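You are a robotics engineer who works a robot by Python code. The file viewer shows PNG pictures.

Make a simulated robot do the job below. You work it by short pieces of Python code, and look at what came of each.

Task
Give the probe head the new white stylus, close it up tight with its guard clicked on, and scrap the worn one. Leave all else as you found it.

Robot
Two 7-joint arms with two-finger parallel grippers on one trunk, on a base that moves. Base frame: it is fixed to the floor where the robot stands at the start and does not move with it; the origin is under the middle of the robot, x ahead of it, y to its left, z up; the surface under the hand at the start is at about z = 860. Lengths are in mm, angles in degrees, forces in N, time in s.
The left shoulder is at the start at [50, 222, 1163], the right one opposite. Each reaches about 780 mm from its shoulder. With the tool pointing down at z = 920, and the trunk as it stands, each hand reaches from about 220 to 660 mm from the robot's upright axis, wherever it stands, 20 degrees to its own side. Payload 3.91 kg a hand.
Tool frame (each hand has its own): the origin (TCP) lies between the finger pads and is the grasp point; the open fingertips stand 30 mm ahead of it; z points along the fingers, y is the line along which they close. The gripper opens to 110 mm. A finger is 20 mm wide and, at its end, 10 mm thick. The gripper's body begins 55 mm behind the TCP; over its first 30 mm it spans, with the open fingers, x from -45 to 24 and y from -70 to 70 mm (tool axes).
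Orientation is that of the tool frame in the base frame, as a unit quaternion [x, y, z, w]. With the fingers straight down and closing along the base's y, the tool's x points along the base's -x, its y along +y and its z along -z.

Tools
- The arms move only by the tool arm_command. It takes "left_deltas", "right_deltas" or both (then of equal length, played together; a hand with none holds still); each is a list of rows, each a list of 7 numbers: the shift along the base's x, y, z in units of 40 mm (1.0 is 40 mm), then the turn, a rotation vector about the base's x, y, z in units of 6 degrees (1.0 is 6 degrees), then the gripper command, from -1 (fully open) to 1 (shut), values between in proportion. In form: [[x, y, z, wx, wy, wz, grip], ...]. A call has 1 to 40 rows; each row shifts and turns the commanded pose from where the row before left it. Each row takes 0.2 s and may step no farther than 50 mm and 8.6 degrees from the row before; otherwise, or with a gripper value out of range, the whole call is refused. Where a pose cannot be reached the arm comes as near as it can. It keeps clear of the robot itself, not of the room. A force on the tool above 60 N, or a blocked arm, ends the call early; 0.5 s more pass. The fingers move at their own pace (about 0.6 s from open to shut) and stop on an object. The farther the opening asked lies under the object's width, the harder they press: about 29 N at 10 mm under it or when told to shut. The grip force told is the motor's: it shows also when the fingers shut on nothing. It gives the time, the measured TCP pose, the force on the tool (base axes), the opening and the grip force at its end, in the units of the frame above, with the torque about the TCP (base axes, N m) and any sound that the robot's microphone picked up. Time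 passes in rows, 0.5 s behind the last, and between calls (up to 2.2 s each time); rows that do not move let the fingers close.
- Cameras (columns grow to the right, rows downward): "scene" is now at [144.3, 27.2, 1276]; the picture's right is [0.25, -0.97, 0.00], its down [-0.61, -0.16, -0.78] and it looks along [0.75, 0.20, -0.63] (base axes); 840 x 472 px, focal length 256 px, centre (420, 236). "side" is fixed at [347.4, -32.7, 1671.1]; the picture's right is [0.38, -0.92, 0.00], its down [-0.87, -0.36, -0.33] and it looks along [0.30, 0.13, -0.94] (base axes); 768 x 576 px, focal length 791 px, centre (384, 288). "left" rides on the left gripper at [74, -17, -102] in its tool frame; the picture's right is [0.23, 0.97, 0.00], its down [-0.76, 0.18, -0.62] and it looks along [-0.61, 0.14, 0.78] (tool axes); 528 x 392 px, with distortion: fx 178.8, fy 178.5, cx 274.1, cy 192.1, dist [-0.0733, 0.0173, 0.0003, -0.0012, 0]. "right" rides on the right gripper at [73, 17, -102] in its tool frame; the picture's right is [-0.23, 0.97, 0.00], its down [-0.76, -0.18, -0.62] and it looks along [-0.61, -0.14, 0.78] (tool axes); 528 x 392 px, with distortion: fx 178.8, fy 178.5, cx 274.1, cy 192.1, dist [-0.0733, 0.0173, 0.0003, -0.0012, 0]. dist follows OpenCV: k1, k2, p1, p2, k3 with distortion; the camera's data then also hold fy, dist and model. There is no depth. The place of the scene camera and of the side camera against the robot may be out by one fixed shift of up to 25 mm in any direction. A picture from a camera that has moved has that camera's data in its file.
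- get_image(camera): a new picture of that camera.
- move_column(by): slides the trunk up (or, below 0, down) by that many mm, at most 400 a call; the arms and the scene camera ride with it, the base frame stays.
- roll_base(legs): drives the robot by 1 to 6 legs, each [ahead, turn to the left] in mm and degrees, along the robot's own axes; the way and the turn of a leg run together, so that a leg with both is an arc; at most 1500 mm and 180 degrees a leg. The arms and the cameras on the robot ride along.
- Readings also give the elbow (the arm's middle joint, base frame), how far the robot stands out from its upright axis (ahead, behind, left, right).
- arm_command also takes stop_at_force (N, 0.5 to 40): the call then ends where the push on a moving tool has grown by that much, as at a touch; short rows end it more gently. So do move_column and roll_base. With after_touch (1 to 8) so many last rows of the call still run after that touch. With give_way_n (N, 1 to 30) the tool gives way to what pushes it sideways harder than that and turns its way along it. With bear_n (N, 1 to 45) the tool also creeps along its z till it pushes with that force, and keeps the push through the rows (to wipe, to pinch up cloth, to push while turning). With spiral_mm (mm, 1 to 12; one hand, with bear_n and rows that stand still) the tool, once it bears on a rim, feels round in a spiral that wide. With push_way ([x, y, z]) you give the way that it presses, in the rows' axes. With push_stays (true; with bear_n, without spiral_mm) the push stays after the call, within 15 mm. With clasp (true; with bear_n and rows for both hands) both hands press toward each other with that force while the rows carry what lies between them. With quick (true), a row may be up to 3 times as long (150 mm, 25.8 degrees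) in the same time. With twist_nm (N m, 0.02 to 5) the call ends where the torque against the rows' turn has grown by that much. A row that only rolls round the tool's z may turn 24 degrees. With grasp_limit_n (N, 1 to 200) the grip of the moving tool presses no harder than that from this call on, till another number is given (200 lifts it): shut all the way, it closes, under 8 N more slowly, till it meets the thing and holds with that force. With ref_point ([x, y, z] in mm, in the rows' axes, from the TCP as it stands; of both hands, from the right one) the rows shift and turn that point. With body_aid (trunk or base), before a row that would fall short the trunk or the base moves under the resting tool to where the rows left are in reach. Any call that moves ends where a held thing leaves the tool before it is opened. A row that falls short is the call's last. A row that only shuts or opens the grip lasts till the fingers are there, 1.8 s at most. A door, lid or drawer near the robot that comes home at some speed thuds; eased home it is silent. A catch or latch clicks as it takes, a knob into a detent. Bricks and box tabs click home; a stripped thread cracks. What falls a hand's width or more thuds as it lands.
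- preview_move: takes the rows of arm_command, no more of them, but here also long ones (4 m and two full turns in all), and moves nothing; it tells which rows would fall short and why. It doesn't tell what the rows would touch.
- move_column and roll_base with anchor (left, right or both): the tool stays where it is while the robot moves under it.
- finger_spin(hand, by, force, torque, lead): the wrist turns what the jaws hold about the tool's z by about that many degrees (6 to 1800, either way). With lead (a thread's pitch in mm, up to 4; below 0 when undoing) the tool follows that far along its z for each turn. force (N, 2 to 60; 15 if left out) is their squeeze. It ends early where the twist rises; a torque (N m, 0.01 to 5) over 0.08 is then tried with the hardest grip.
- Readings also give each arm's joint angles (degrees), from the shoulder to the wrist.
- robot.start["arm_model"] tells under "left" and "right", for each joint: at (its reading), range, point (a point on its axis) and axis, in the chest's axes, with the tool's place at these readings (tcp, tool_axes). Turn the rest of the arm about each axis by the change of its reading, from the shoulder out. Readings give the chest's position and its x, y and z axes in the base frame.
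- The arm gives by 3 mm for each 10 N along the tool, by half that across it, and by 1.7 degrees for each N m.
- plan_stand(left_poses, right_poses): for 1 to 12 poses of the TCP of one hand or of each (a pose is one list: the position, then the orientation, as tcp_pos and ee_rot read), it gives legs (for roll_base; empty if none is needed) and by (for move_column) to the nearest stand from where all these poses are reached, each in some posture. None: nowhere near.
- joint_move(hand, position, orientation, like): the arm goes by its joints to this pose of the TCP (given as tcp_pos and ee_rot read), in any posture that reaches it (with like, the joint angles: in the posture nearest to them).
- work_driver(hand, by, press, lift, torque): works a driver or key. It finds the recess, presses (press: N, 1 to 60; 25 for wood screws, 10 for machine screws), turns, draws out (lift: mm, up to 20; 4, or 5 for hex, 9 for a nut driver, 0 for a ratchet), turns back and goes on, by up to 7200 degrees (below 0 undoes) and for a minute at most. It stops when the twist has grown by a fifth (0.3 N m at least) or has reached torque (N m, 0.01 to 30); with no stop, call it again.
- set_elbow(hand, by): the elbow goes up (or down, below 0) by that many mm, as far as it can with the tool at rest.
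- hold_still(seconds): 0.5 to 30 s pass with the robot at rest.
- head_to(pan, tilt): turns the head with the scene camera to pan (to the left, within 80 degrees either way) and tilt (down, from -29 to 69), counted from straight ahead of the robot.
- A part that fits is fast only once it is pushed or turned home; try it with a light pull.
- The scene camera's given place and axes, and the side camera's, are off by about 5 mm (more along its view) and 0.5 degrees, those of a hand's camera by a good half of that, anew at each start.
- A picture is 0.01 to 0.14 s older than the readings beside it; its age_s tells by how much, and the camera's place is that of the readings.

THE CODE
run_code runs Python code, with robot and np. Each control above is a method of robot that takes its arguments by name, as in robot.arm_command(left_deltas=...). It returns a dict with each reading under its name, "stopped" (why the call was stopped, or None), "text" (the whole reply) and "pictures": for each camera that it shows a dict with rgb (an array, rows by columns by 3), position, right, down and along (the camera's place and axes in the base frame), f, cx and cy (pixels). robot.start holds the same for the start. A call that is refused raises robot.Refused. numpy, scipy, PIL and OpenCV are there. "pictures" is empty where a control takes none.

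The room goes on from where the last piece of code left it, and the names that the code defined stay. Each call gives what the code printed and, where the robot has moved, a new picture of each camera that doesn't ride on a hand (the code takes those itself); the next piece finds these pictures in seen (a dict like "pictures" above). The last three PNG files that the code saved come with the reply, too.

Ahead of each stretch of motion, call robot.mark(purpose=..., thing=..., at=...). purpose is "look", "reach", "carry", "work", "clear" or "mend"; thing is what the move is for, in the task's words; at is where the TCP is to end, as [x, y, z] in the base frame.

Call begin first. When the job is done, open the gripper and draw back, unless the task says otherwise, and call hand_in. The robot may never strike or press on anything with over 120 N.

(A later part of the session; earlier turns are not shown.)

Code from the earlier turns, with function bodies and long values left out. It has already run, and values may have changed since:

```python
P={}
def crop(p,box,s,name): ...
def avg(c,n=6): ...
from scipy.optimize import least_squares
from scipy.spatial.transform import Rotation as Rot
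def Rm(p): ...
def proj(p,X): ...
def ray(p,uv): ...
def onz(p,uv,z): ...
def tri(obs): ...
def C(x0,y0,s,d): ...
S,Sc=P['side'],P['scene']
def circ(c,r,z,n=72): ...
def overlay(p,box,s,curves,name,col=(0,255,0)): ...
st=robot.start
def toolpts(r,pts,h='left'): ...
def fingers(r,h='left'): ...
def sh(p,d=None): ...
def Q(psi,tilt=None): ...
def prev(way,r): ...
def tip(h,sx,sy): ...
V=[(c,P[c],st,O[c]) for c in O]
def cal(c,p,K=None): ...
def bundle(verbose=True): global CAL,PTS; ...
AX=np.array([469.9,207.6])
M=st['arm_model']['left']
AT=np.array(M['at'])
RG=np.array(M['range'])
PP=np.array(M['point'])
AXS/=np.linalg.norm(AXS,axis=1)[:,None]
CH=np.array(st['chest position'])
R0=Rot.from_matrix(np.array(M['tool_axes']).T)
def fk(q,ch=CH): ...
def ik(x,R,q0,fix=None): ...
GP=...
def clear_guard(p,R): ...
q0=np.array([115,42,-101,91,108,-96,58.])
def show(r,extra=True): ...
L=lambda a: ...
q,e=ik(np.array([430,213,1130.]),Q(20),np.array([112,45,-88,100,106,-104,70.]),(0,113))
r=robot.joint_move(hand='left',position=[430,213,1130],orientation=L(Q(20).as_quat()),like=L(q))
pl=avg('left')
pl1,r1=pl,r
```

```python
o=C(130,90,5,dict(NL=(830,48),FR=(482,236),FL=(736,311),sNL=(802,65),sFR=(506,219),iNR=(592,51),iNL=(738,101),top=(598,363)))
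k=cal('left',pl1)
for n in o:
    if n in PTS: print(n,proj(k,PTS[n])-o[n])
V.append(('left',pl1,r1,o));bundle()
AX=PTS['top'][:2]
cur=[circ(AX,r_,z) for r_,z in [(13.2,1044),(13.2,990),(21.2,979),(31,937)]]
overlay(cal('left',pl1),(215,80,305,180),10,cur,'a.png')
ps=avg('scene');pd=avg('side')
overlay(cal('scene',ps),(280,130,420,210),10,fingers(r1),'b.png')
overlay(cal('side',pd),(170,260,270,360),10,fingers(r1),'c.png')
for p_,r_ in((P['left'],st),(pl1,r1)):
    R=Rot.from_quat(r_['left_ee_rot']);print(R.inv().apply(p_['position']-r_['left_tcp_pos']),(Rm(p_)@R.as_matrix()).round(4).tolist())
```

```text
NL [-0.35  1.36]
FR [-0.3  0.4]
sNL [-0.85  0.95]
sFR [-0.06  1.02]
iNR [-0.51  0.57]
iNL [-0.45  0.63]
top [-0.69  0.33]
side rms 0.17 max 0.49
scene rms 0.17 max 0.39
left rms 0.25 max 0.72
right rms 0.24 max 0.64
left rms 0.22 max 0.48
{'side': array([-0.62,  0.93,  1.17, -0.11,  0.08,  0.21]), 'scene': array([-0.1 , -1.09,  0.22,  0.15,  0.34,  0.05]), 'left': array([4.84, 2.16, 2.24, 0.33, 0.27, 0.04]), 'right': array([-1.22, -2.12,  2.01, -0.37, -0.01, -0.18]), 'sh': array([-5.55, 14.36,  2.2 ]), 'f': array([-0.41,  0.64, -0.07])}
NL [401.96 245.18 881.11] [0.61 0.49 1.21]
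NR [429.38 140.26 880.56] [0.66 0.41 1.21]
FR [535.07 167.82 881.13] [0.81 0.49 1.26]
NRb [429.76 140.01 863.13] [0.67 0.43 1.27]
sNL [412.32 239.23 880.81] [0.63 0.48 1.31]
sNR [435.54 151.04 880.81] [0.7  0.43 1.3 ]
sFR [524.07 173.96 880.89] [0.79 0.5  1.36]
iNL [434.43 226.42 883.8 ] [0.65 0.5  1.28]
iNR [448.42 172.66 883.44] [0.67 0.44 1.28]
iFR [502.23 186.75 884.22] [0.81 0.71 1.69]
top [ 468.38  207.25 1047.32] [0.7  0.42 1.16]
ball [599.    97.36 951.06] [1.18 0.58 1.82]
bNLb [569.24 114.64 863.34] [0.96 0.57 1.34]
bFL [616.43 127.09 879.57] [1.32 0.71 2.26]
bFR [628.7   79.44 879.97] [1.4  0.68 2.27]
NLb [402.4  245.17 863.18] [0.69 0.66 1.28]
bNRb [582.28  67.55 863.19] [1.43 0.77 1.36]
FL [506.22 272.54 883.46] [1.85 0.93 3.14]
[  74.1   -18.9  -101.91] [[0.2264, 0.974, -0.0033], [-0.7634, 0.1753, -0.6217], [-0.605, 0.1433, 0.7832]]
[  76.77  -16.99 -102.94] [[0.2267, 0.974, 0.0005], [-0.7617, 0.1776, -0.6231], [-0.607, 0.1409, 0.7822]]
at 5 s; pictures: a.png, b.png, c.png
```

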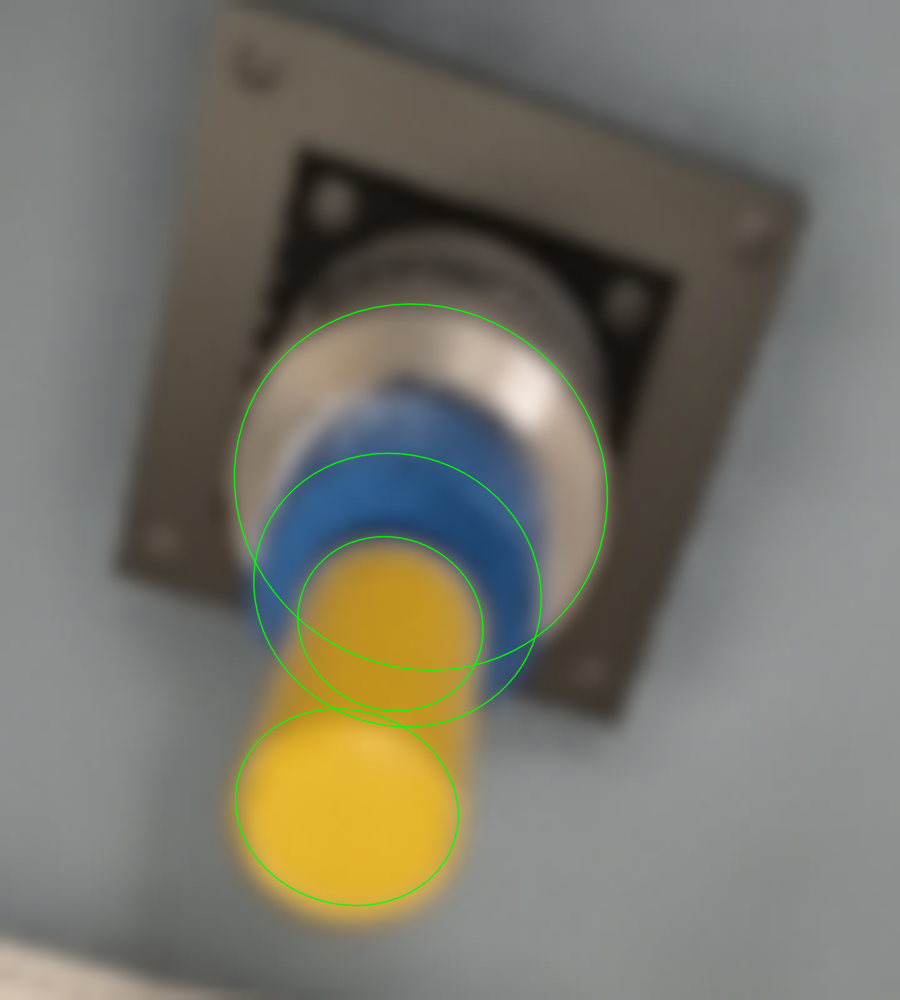

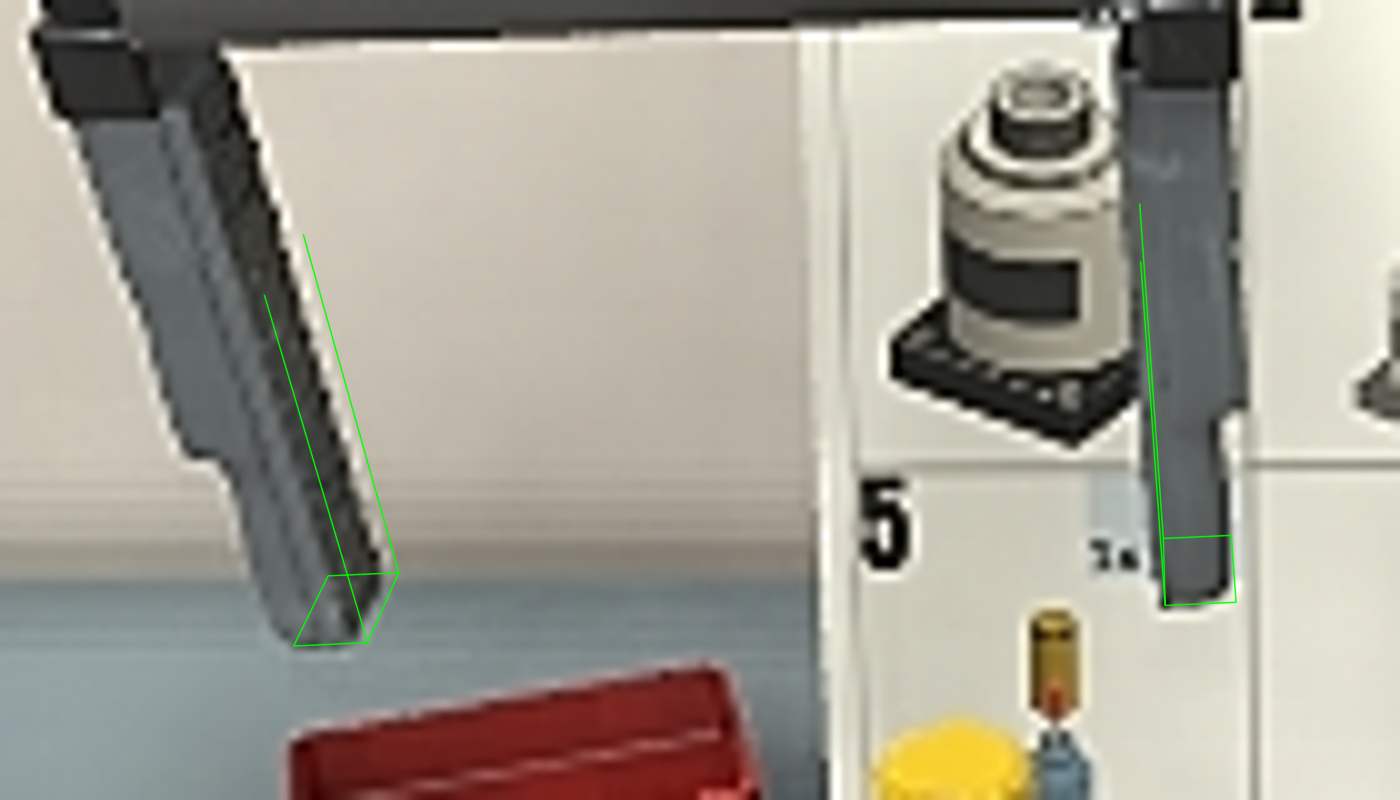

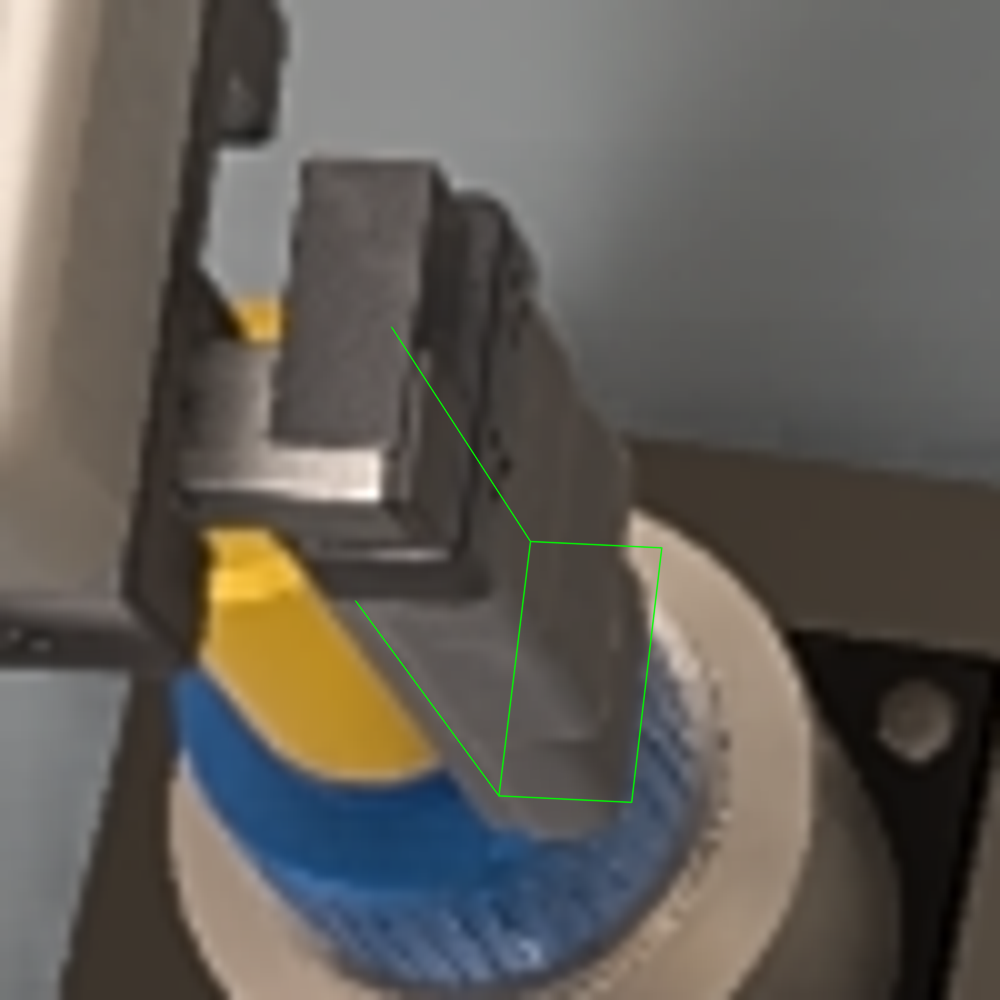

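```python
for i in range(3):
    g=robot.get_image(camera='left');p_=g['pictures']['left'];print(g.keys(),p_['position'],p_['along'].tolist(),g.get('left_tcp_pos'))
print(g['text'])
print(fk(np.array(r1['left_joint angles']),np.array(r1['chest position']))[0], fk(np.array(st['left_joint angles']))[0])
print(st['pictures'].keys(), seen['scene']['position'])
```

```text
dict_keys(['stopped', 'text', 'taken', 'pictures']) [ 364.8  170.7 1232.1] [0.5236, 0.3367, -0.7826] None
dict_keys(['stopped', 'text', 'taken', 'pictures']) [ 364.8  170.7 1232.1] [0.5236, 0.3367, -0.7826] None
dict_keys(['stopped', 'text', 'taken', 'pictures']) [ 364.8  170.7 1232.1] [0.5236, 0.3367, -0.7826] None
taken
[ 431.33  213.52 1129.71] [ 333.06  230.16 1085.85]
dict_keys(['scene', 'right', 'left', 'side']) [ 144.3   27.3 1275.7]
at 5 s; pictures: none, as the robot has not moved
```

```python
from scipy.spatial.transform import Slerp
CMD={'p':np.array([430,213,1130.]),'R':Q(20),'g':-1.0}
LOG=[(CMD['p'].copy(),np.array(r1['left_tcp_pos']))]
G=lambda w: float(np.clip(1-2*w/110,-1,1))
def plan(way,R=None,g=None,step=30,blend=20,rwin=(0,1),gwin=(0,1),nmin=1,ease=True):
    """smooth rows through the waypoints (corners rounded)"""
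    W=[CMD['p']]+[np.array(w,float) for w in way];pts=[W[0]]
    for i in range(1,len(W)-1):
        a,b,c=W[i-1:i+2];la,lc=np.linalg.norm(a-b),np.linalg.norm(c-b)
        bl=blend[i-1] if isinstance(blend,(list,tuple)) else blend
        p0=b+(a-b)/la*min(bl,la*(.5 if i>1 else .95));p1=b+(c-b)/lc*min(bl,lc*(.5 if i<len(W)-2 else .95))
        for t in np.linspace(0,1,15): pts.append((1-t)**2*p0+2*t*(1-t)*b+t*t*p1)
    pts.append(W[-1]);pts=np.array(pts);s=np.r_[0,np.cumsum(np.linalg.norm(np.diff(pts,axis=0),axis=1)+1e-9)]
    R=CMD['R'] if R is None else R;g=CMD['g'] if g is None else g
    rv=(R*CMD['R'].inv()).as_rotvec(degrees=True)
    for n in range(nmin,41):
        t=np.linspace(0,1,n+1);u=(0.3*t+0.7*(0.5-0.5*np.cos(np.pi*t))) if ease else t
        X=np.c_[[np.interp(u*s[-1],s,pts[:,k]) for k in range(3)]].T
        a=np.clip((t-rwin[0])/(rwin[1]-rwin[0]),0,1);b=np.clip((t-gwin[0])/(gwin[1]-gwin[0]),0,1)
        d=np.diff(X,axis=0);da=np.diff(a)
        if np.linalg.norm(d,axis=1).max()<=step and da.max()*np.linalg.norm(rv)<=8.3: break
    else: raise Exception('too long')
    rows=[L([*(d[i]/40),*(rv*da[i]/6),CMD['g']+(g-CMD['g'])*b[i+1]]) for i in range(n)]
    return rows
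def run(rows,**kw):
    global r
    r=robot.arm_command(left_deltas=rows,**kw)
    for w in rows:
        CMD['p']=CMD['p']+np.array(w[:3])*40;CMD['R']=Rot.from_rotvec(np.array(w[3:6])*6,degrees=True)*CMD['R'];CMD['g']=w[6]
    show(r);print('    cmd',CMD['p'],'read-cmd',np.array(r['left_tcp_pos'])-CMD['p'])
    LOG.append((CMD['p'].copy(),np.array(r['left_tcp_pos'])))
    return r
def still(n,g=None): return [[0,0,0,0,0,0,CMD['g'] if g is None else g] for i in range(n)]
def cmdr(w=None): return {'left_tcp_pos':CMD['p'].copy(),'left_ee_rot':CMD['R'].as_quat(),'left_width':r['left_width'] if w is None else w}
AX=np.array([468.8,207.2])
robot.mark(purpose='reach',thing='guard',at=L([*AX,1032]))
run(plan([[*AX,1100],[*AX,1032]],g=G(50),gwin=(0,.6),step=22,blend=18)+still(2,G(50)))
pl2=avg('left');ps=avg('scene');r2=r
R=CMD['R'];print(R.inv().apply(pl2['position']-CMD['p']),R.inv().apply(pl2['position']-r['left_tcp_pos']))
cur=[circ(AX,r_,z) for r_,z in [(13.2,1046),(13.2,991),(21.2,980),(31,938)]]
overlay(cal('left',pl2),(205,70,335,240),7,cur+fingers(cmdr()),'a.png')
overlay(cal('scene',ps),(330,170,430,260),10,cur+fingers(cmdr()),'b.png')
```

```text
t 7.2 pos [467.7, 208.6, 1031.5] psi 19.9 lean [-0.23 -0.04] F [0.6, -0.5, -0.4] M [0.0, 0.01, -0.02] w 50.3 gf 0.1 stop None
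    left_mean force: [-0.4, 0.11, -0.25]
    left_joint angles: [103.0, 44.8, -96.9, 95.6, 99.5, -91.4, 70.3]
    left joints allow a turn about the tool's z of: [240.0, -100.0]
    robot x, y, heading: [4.0, 0.0, -0.1]
    chest position: [1.2, 0.4, 1162.8]
    cmd [ 468.8  207.2 1032. ] read-cmd [-1.1  1.4 -0.5]
[  73.5   -17.73 -102.1 ] [  72.94  -19.42 -102.6 ]
at 7 s; pictures: scene, side, a.png, b.png
```

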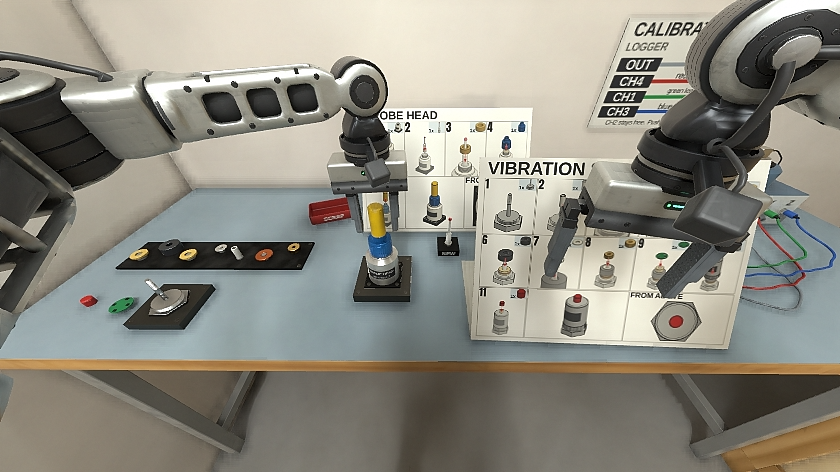

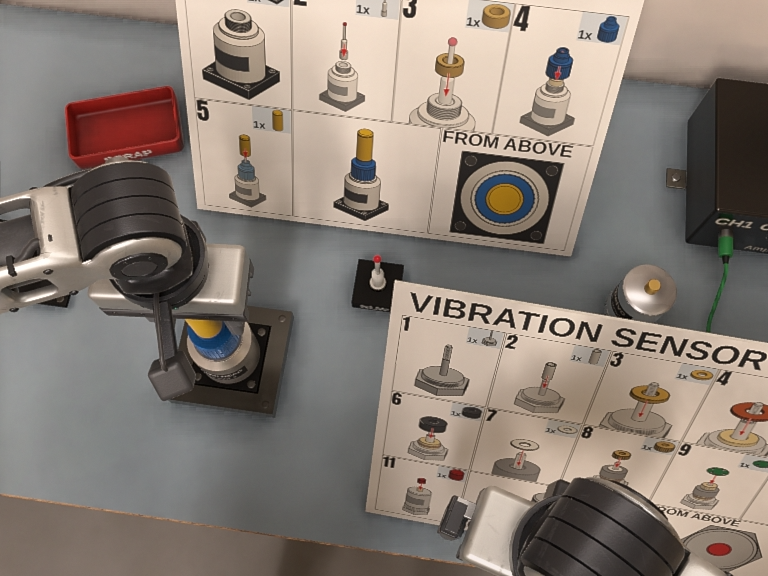

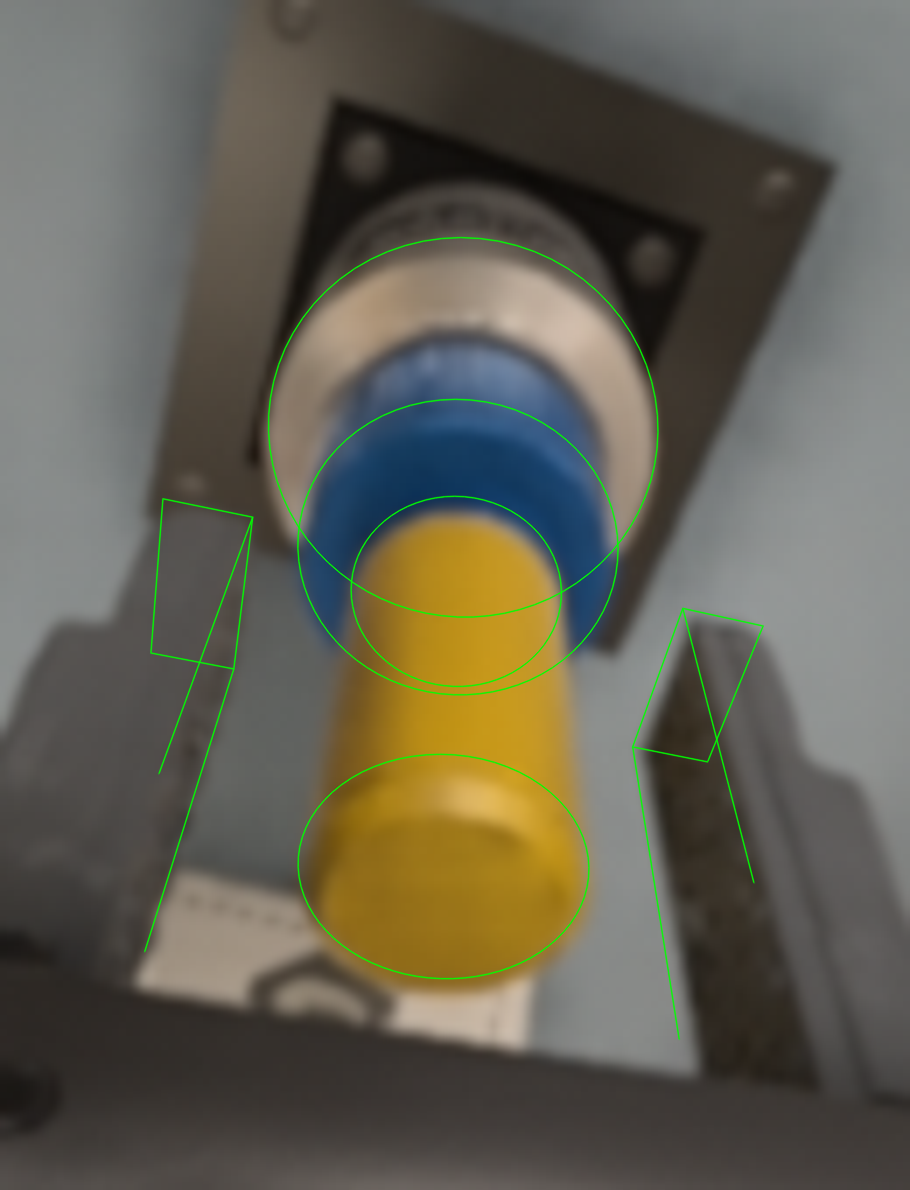

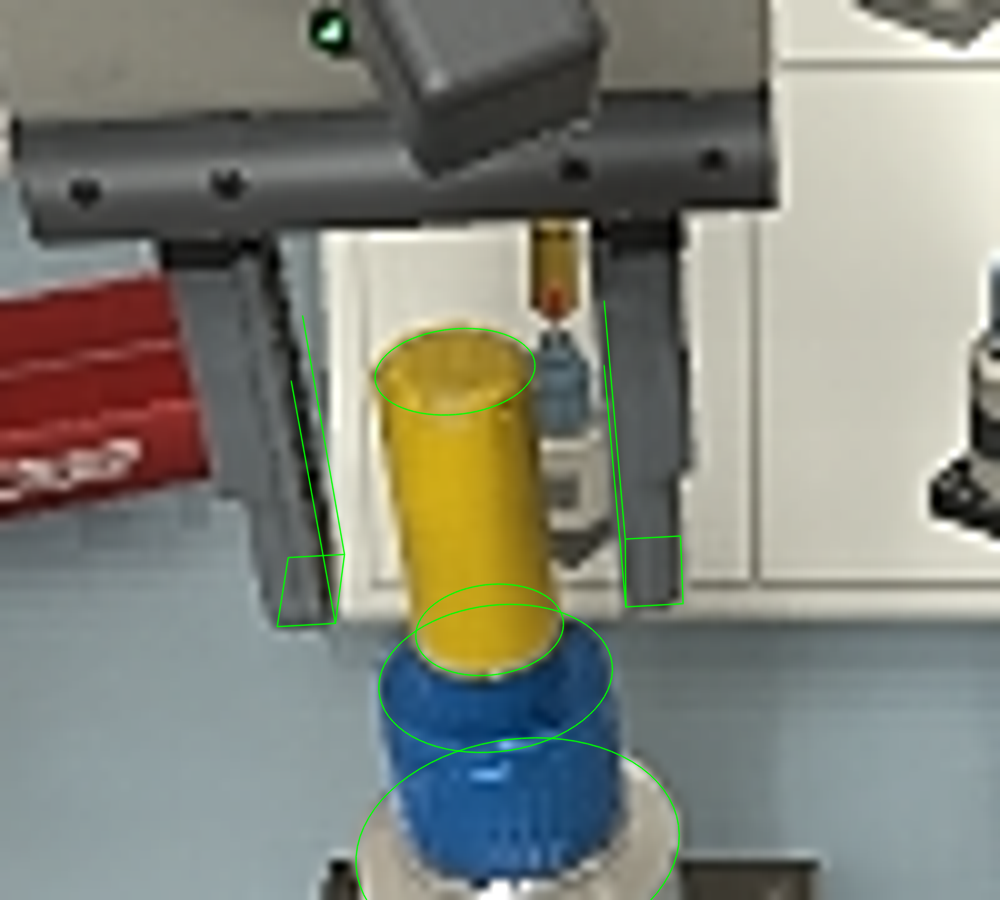

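```python
c2=cmdr()
run([[0,0,0,0,0,0,1.0]]+still(3,1.0))
pl3=avg('left');crop(pl3,(205,70,335,240),7,'a.png')
```

```text
t 8.6 pos [467.9, 208.5, 1031.5] psi 19.8 lean [-0.11 -0.02] F [0.3, 0.2, 0.1] M [0.0, 0.01, -0.01] w 25.7 gf 29.3 stop None
    left_mean force: [-0.04, -0.01, -0.08]
    left_joint angles: [103.0, 44.7, -96.9, 95.6, 99.5, -91.4, 70.3]
    left joints allow a turn about the tool's z of: [240.0, -100.0]
    robot x, y, heading: [4.0, 0.0, -0.1]
    chest position: [1.2, 0.4, 1162.8]
    cmd [ 468.8  207.2 1032. ] read-cmd [-0.9  1.3 -0.5]
at 9 s; pictures: scene, side, a.png
```

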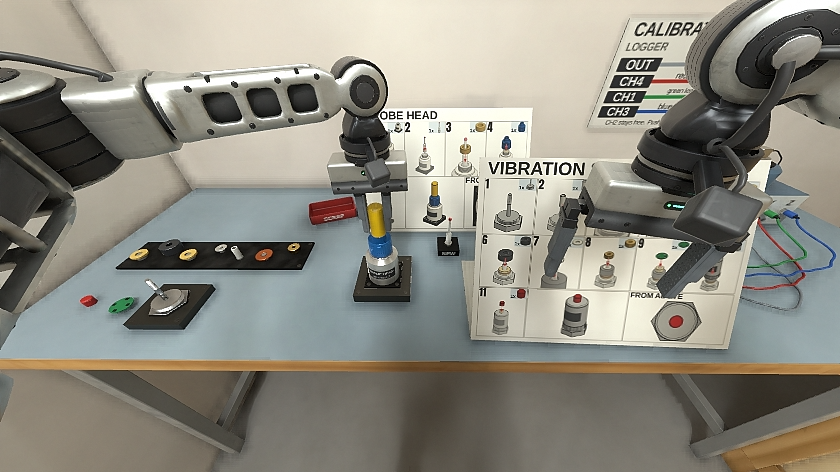

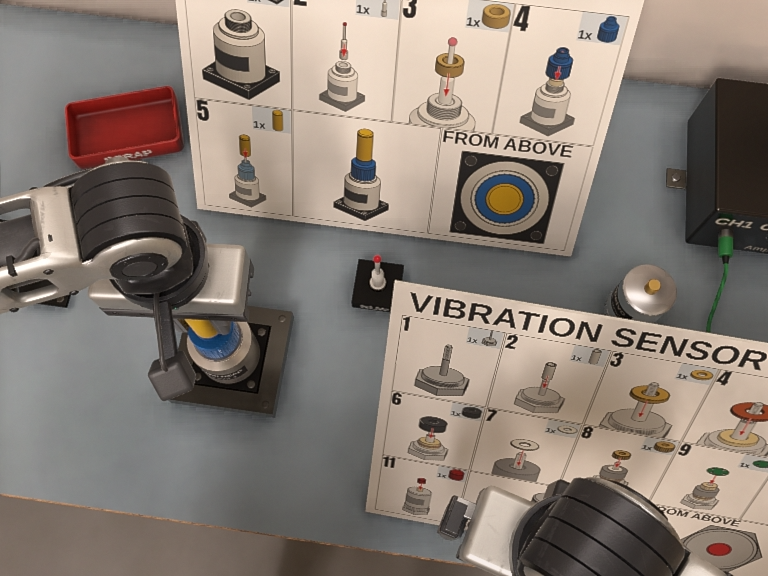

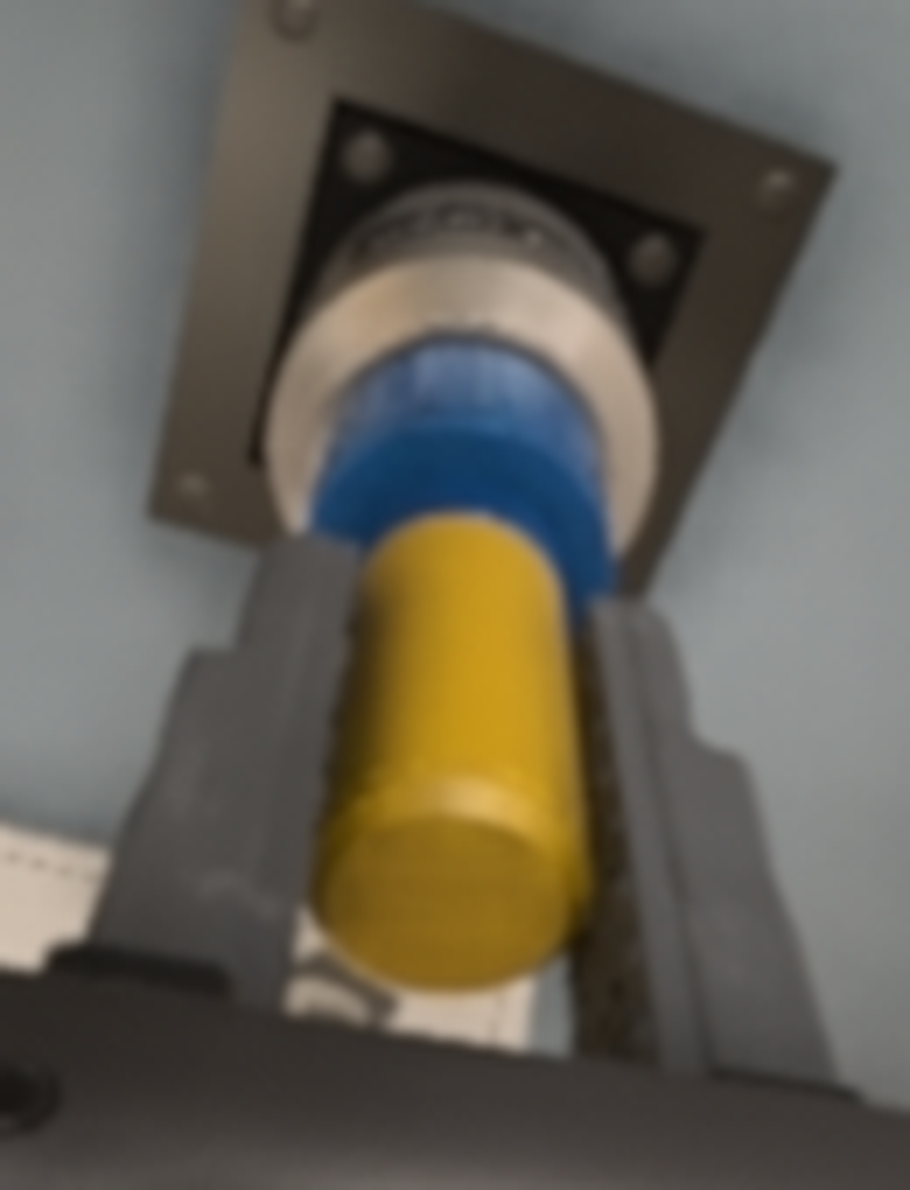

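```python
robot.mark(purpose='work',thing='guard',at=L([*AX,1040]))
run([[0,0,2/40,0,0,0,1.0]]*4+still(2))
pl4=avg('left');crop(pl4,(205,70,335,240),7,'a.png')
ps=avg('scene');crop(ps,(340,185,420,305),8,'b.png')
```

```text
t 9.9 pos [469.4, 207.5, 1039.8] psi 19.8 lean [-0.21 -0.15] F [0.1, 0.0, 0.0] M [-0.01, 0.01, -0.03] w 25.7 gf 28.8 stop None
    left_mean force: [0.19, -0.34, -0.36]
    left_joint angles: [103.7, 44.6, -96.3, 95.2, 100.1, -92.4, 70.1]
    left joints allow a turn about the tool's z of: [240.0, -100.0]
    robot x, y, heading: [4.0, 0.0, -0.1]
    chest position: [1.2, 0.4, 1162.8]
    heard: pop
    cmd [ 468.8  207.2 1040. ] read-cmd [ 0.6  0.3 -0.2]
at 10 s; pictures: scene, side, a.png, b.png
```

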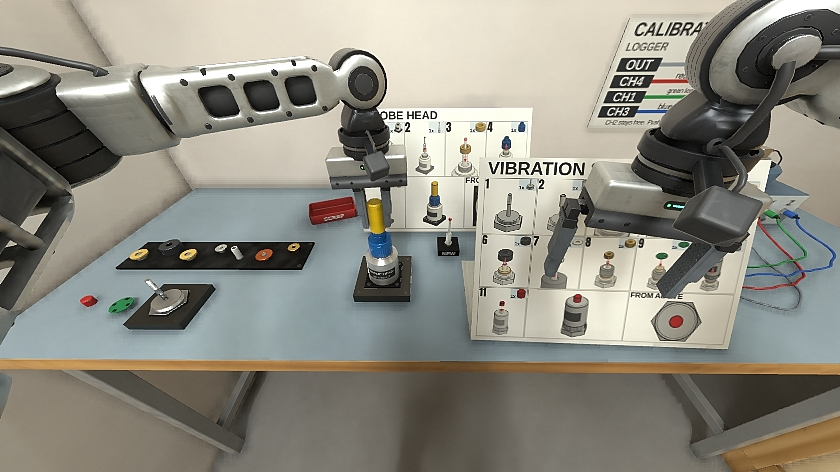

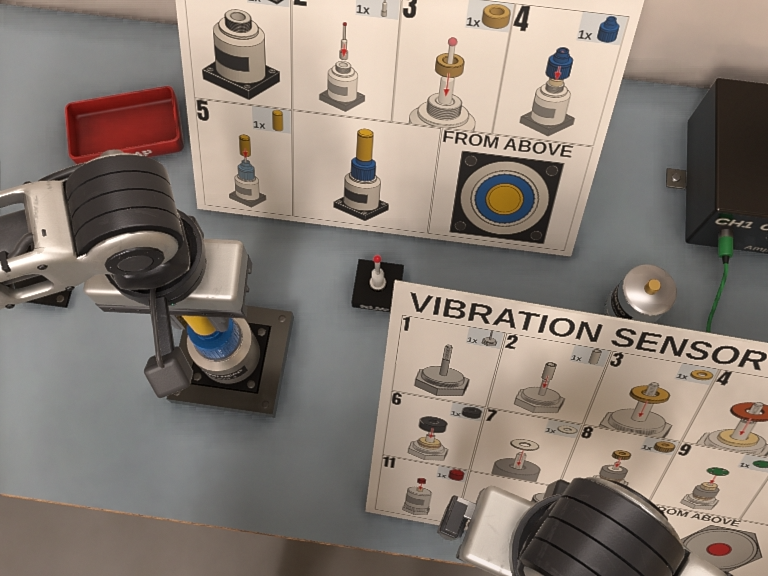

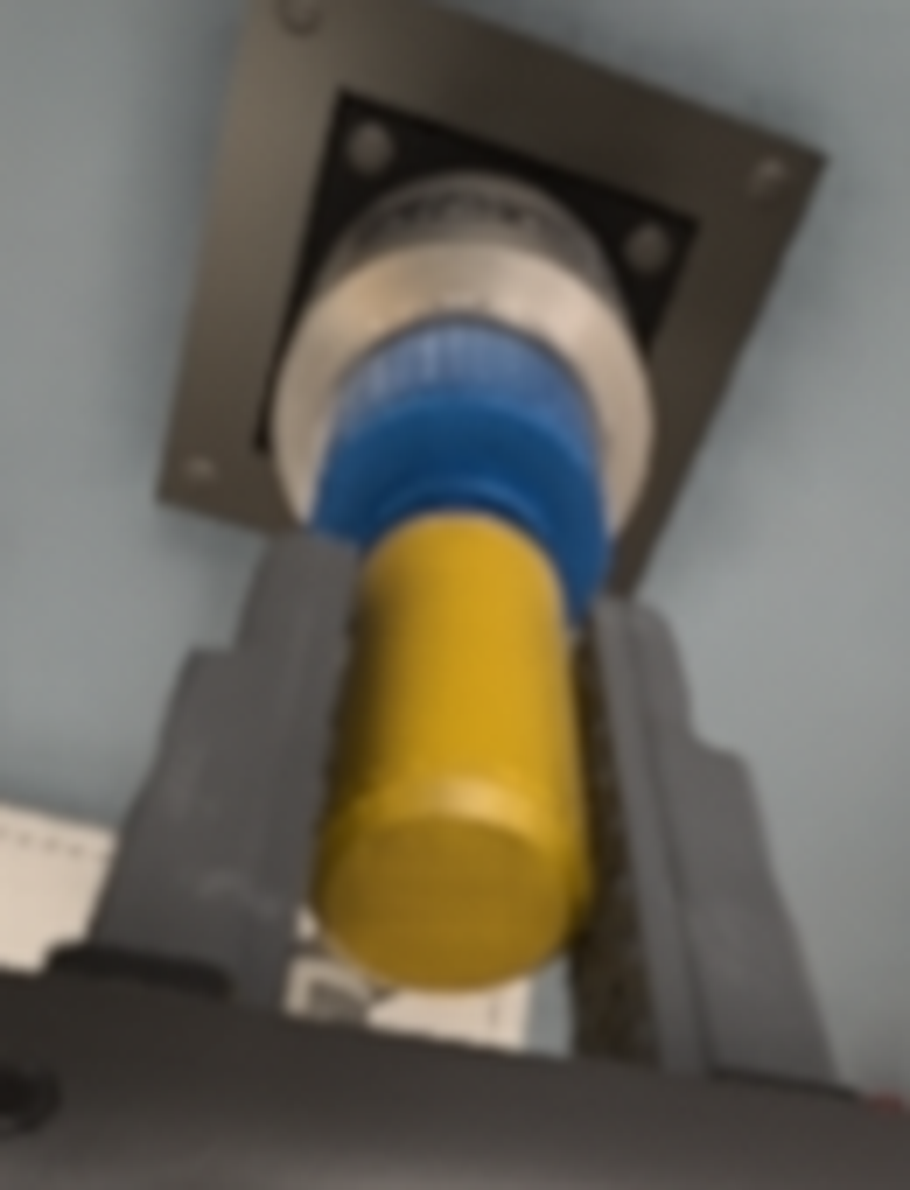

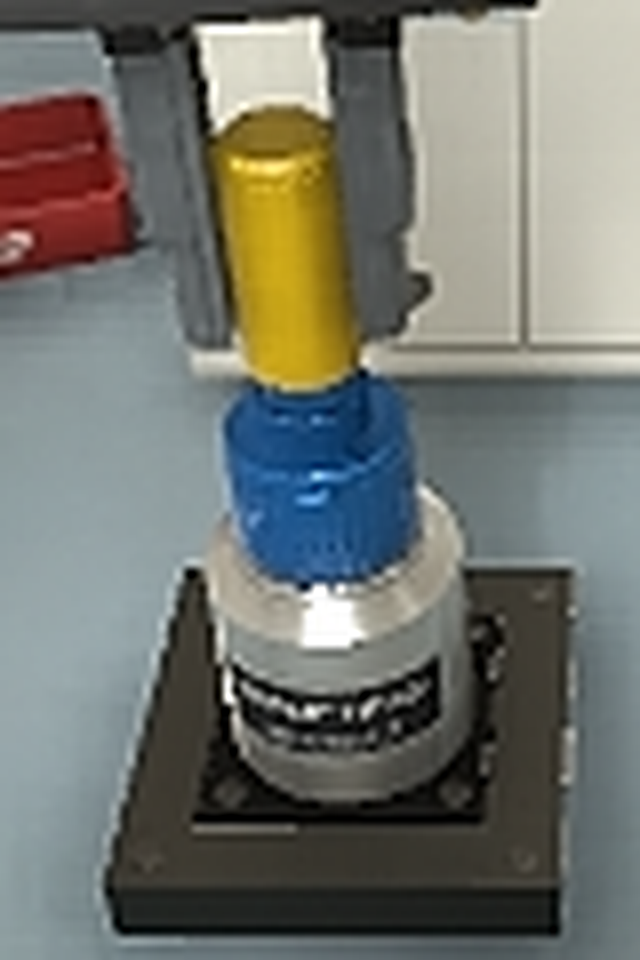

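```python
PG=np.array([402,410.]);PN=np.array([418,335.]);PR=np.array([500,330.])
q0=np.array(r['left_joint angles'])
for x in (PG,PN,PR): print(ik(np.r_[x,900],Q(20),q0))
rows=plan([[*AX,1115],[*PG,1060],[*PG,909]],step=34,blend=[18,70])+[[0,0,-3.2/40,0,0,0,1.0],[0,0,-2/40,0,0,0,1.0],[0,0,-1.3/40,0,0,0,1.0]]+still(2)
pv=robot.preview_move(left_deltas=rows)['text'];print(len(rows),pv)
if 'short' not in pv:
    robot.mark(purpose='carry',thing='guard',at=L([*PG,902.5]))
    run(rows)
    pl5=avg('left');crop(pl5,(205,70,335,240),7,'a.png')
    ps=avg('scene');crop(ps,(340,185,420,305),8,'b.png');pd=avg('side');crop(pd,(150,270,310,430),7,'c.png')
```

```text
(array([  92.35,   76.49, -106.53,  100.78,   87.83,  -75.89,   44.49]), np.float64(0.00017340917950678863))
(array([  91.62,   67.16, -105.91,  104.45,   86.95,  -75.88,   57.59]), np.float64(0.00014503963838570166))
(array([  89.62,   53.09, -103.37,   82.37,   91.61,  -76.42,   49.12]), np.float64(0.0001160893384553238))
23 every row is in reach
t 14.6 pos [402.5, 408.8, 901.1] psi 19.8 lean [-0.09 -0.13] F [0.3, 0.3, 0.5] M [-0.02, -0.03, 0.0] w 25.7 gf 29.0 stop None
    left_mean force: [0.3, -0.02, -0.33]
    left_joint angles: [92.3, 76.3, -106.0, 100.3, 88.2, -76.4, 44.0]
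    left joints allow a turn about the tool's z of: [210.0, -120.0]
    robot x, y, heading: [4.0, 0.0, -0.1]
    chest position: [-0.0, -0.5, 1161.9]
    cmd [402.  410.  902.5] read-cmd [ 0.5 -1.2 -1.4]
at 15 s; pictures: scene, side, a.png, b.png, c.png
```

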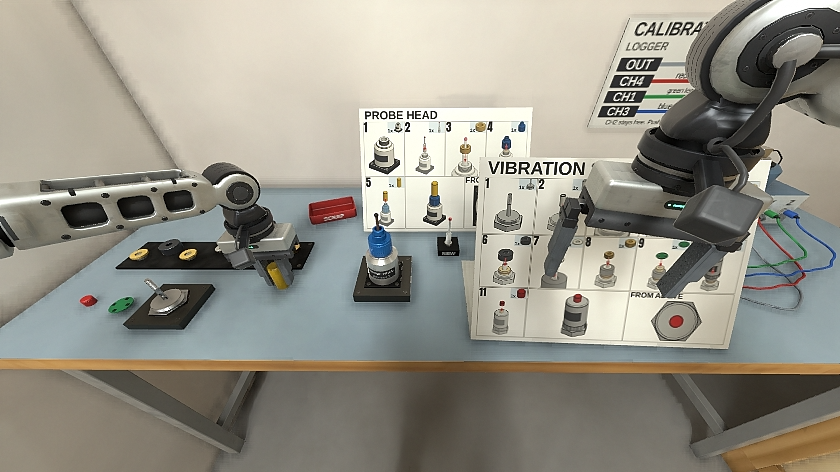

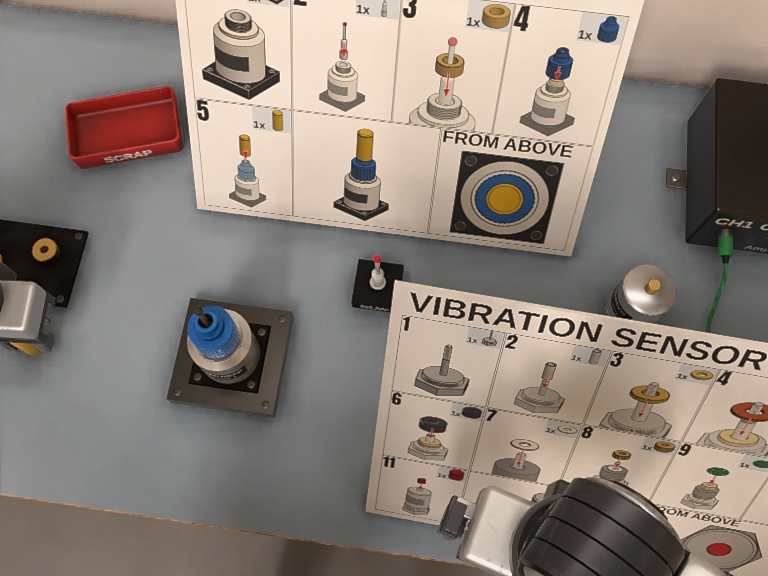

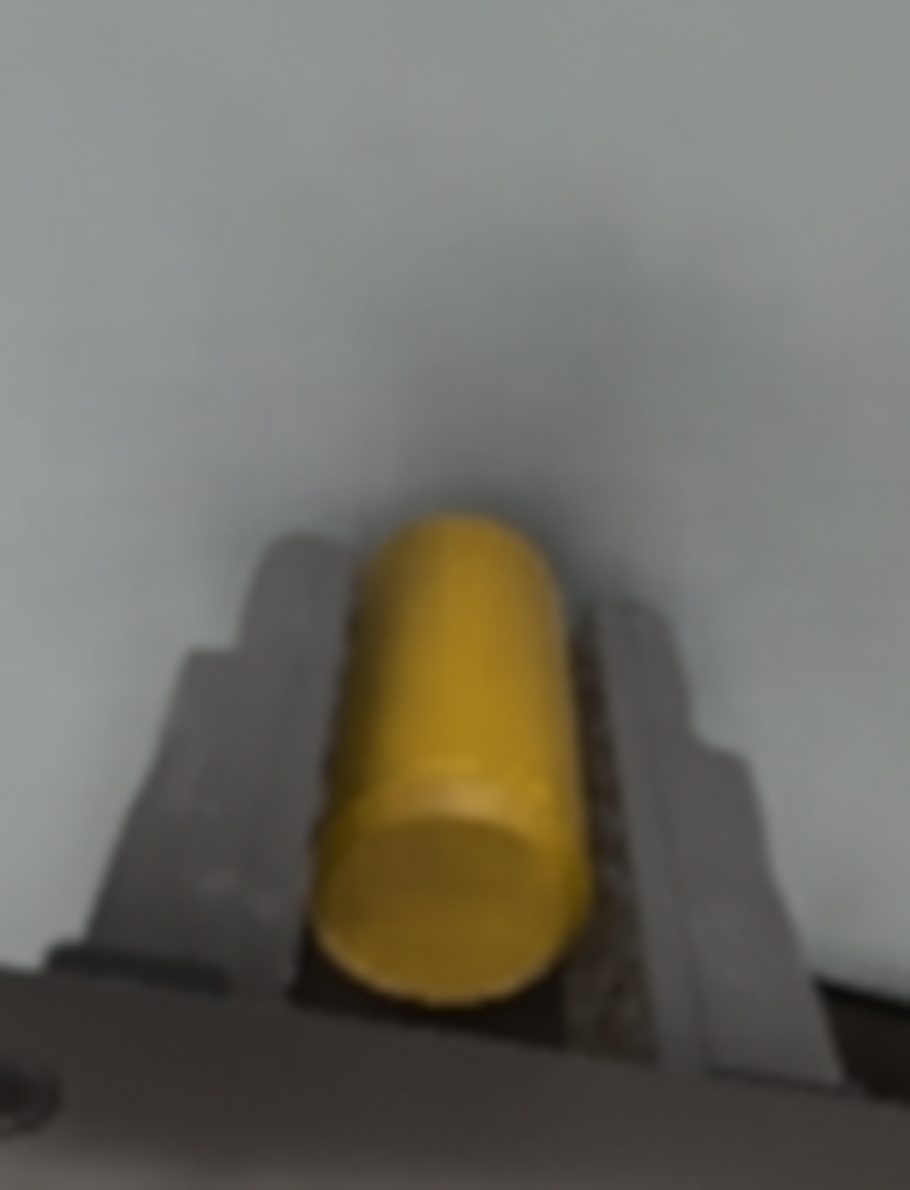

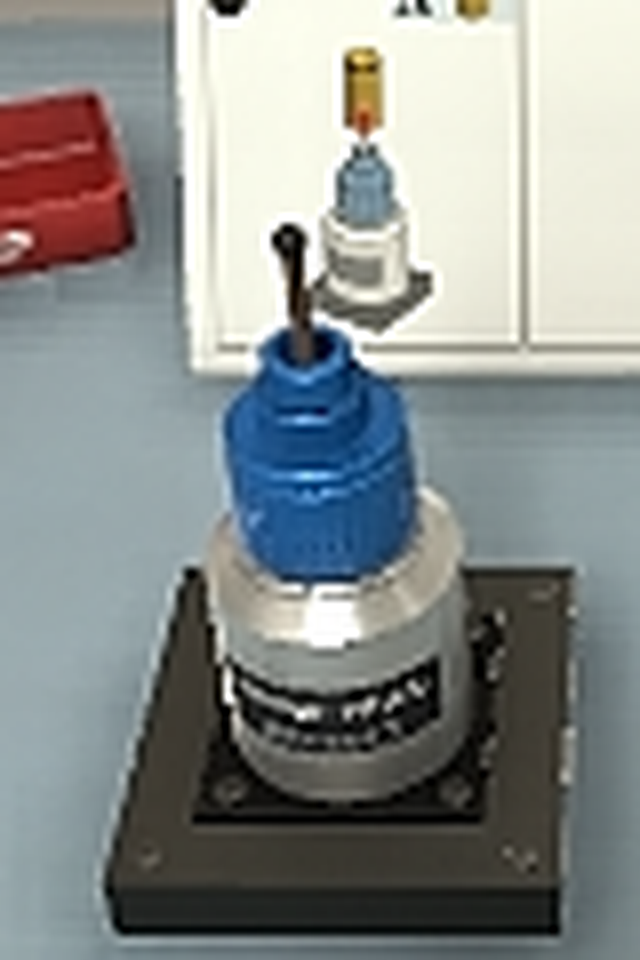

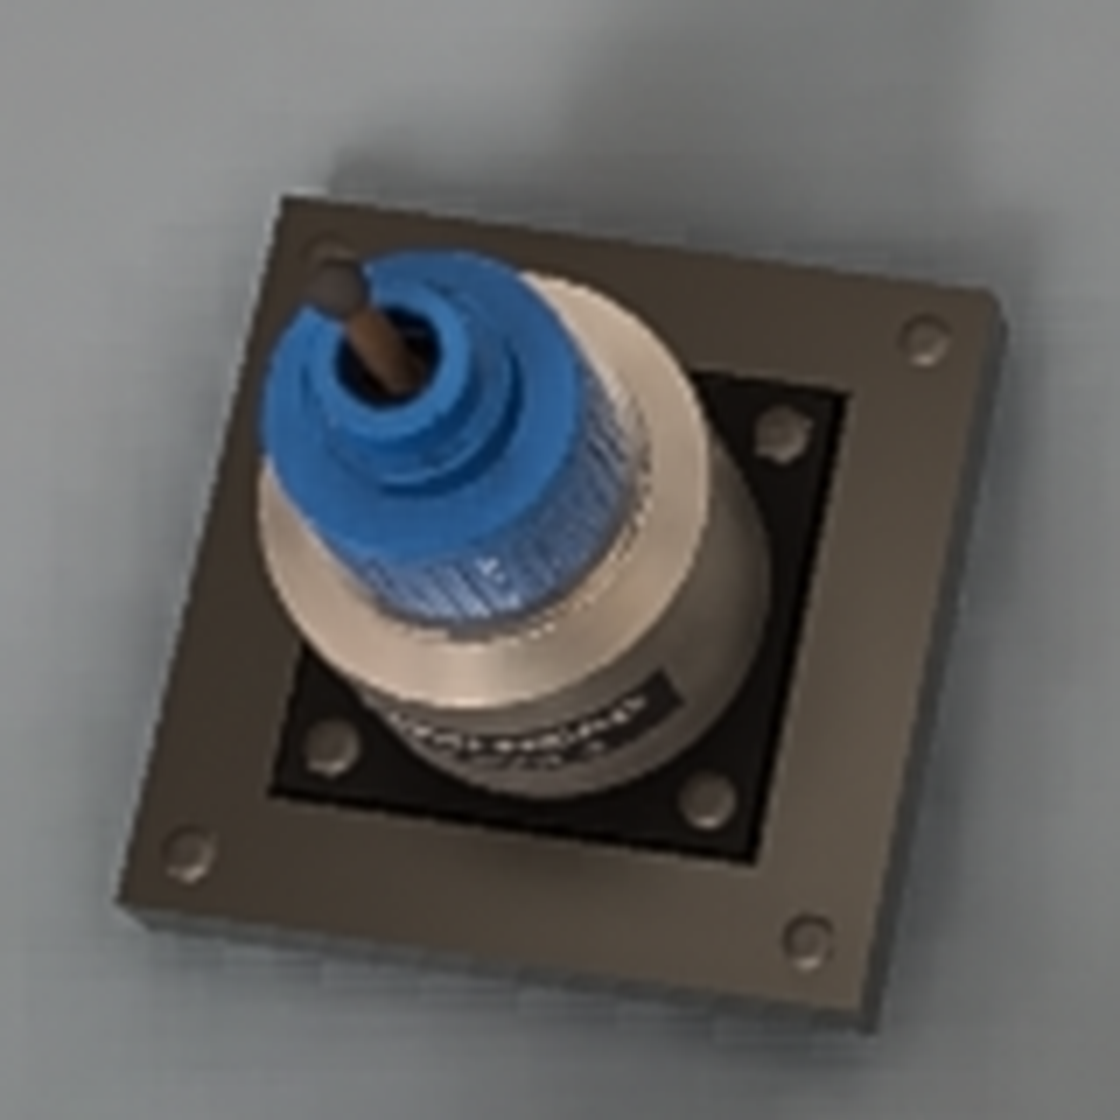

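```python
def settle(step=1.2,maxn=4,thr=1.0):
    for i in range(maxn):
        run([[0,0,-step/40,0,0,0,CMD['g']]]+still(2))
        if r['left_mean force'][2]>thr or r['left_wrist_force'][2]>2.2: break
settle(1.5,3)
Sk,Sck=cal('side',S),cal('scene',Sc)
print('worn ball',tri([(Sk,np.array([150+340/7,270+288/7])),(Sck,np.array([340+289/8,185+240/8]))]))
print('nut top',tri([(Sk,np.array([150+388/7,270+357/7])),(Sck,np.array([340+304/8,185+346/8]))]))
```

```text
t 15.3 pos [401.3, 410.9, 900.6] psi 19.9 lean [-0.09 -0.13] F [-0.3, -0.3, 0.7] M [-0.01, -0.01, 0.03] w 25.7 gf 28.9 stop None
    left_mean force: [-0.15, -0.08, 0.16]
    left_joint angles: [92.2, 76.3, -106.0, 100.3, 88.1, -76.3, 44.0]
    left joints allow a turn about the tool's z of: [210.0, -120.0]
    robot x, y, heading: [4.0, 0.0, -0.1]
    chest position: [-0.0, -0.5, 1161.9]
    cmd [402. 410. 901.] read-cmd [-0.7  0.9 -0.4]
t 16.0 pos [401.3, 410.9, 900.6] psi 19.9 lean [-0.11 -0.02] F [-0.7, 0.3, 3.0] M [0.06, 0.03, -0.01] w 25.7 gf 28.8 stop None
    left_mean force: [0.01, 0.38, 2.91]
    left_joint angles: [92.2, 76.2, -106.0, 100.3, 88.1, -76.3, 44.0]
    left joints allow a turn about the tool's z of: [210.0, -120.0]
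    robot x, y, heading: [4.0, 0.0, -0.1]
    chest position: [-0.2, -0.6, 1162.0]
    cmd [402.  410.  899.5] read-cmd [-0.7  0.9  1.1]
worn ball (array([ 467.75,  206.75, 1030.63]), [array([-0.75, -0.14]), array([0.37, 0.08])])
nut top (array([ 467.56,  206.66, 1002.43]), [array([-0.52, -0.11]), array([0.26, 0.05])])
at 16 s; pictures: scene, side
```

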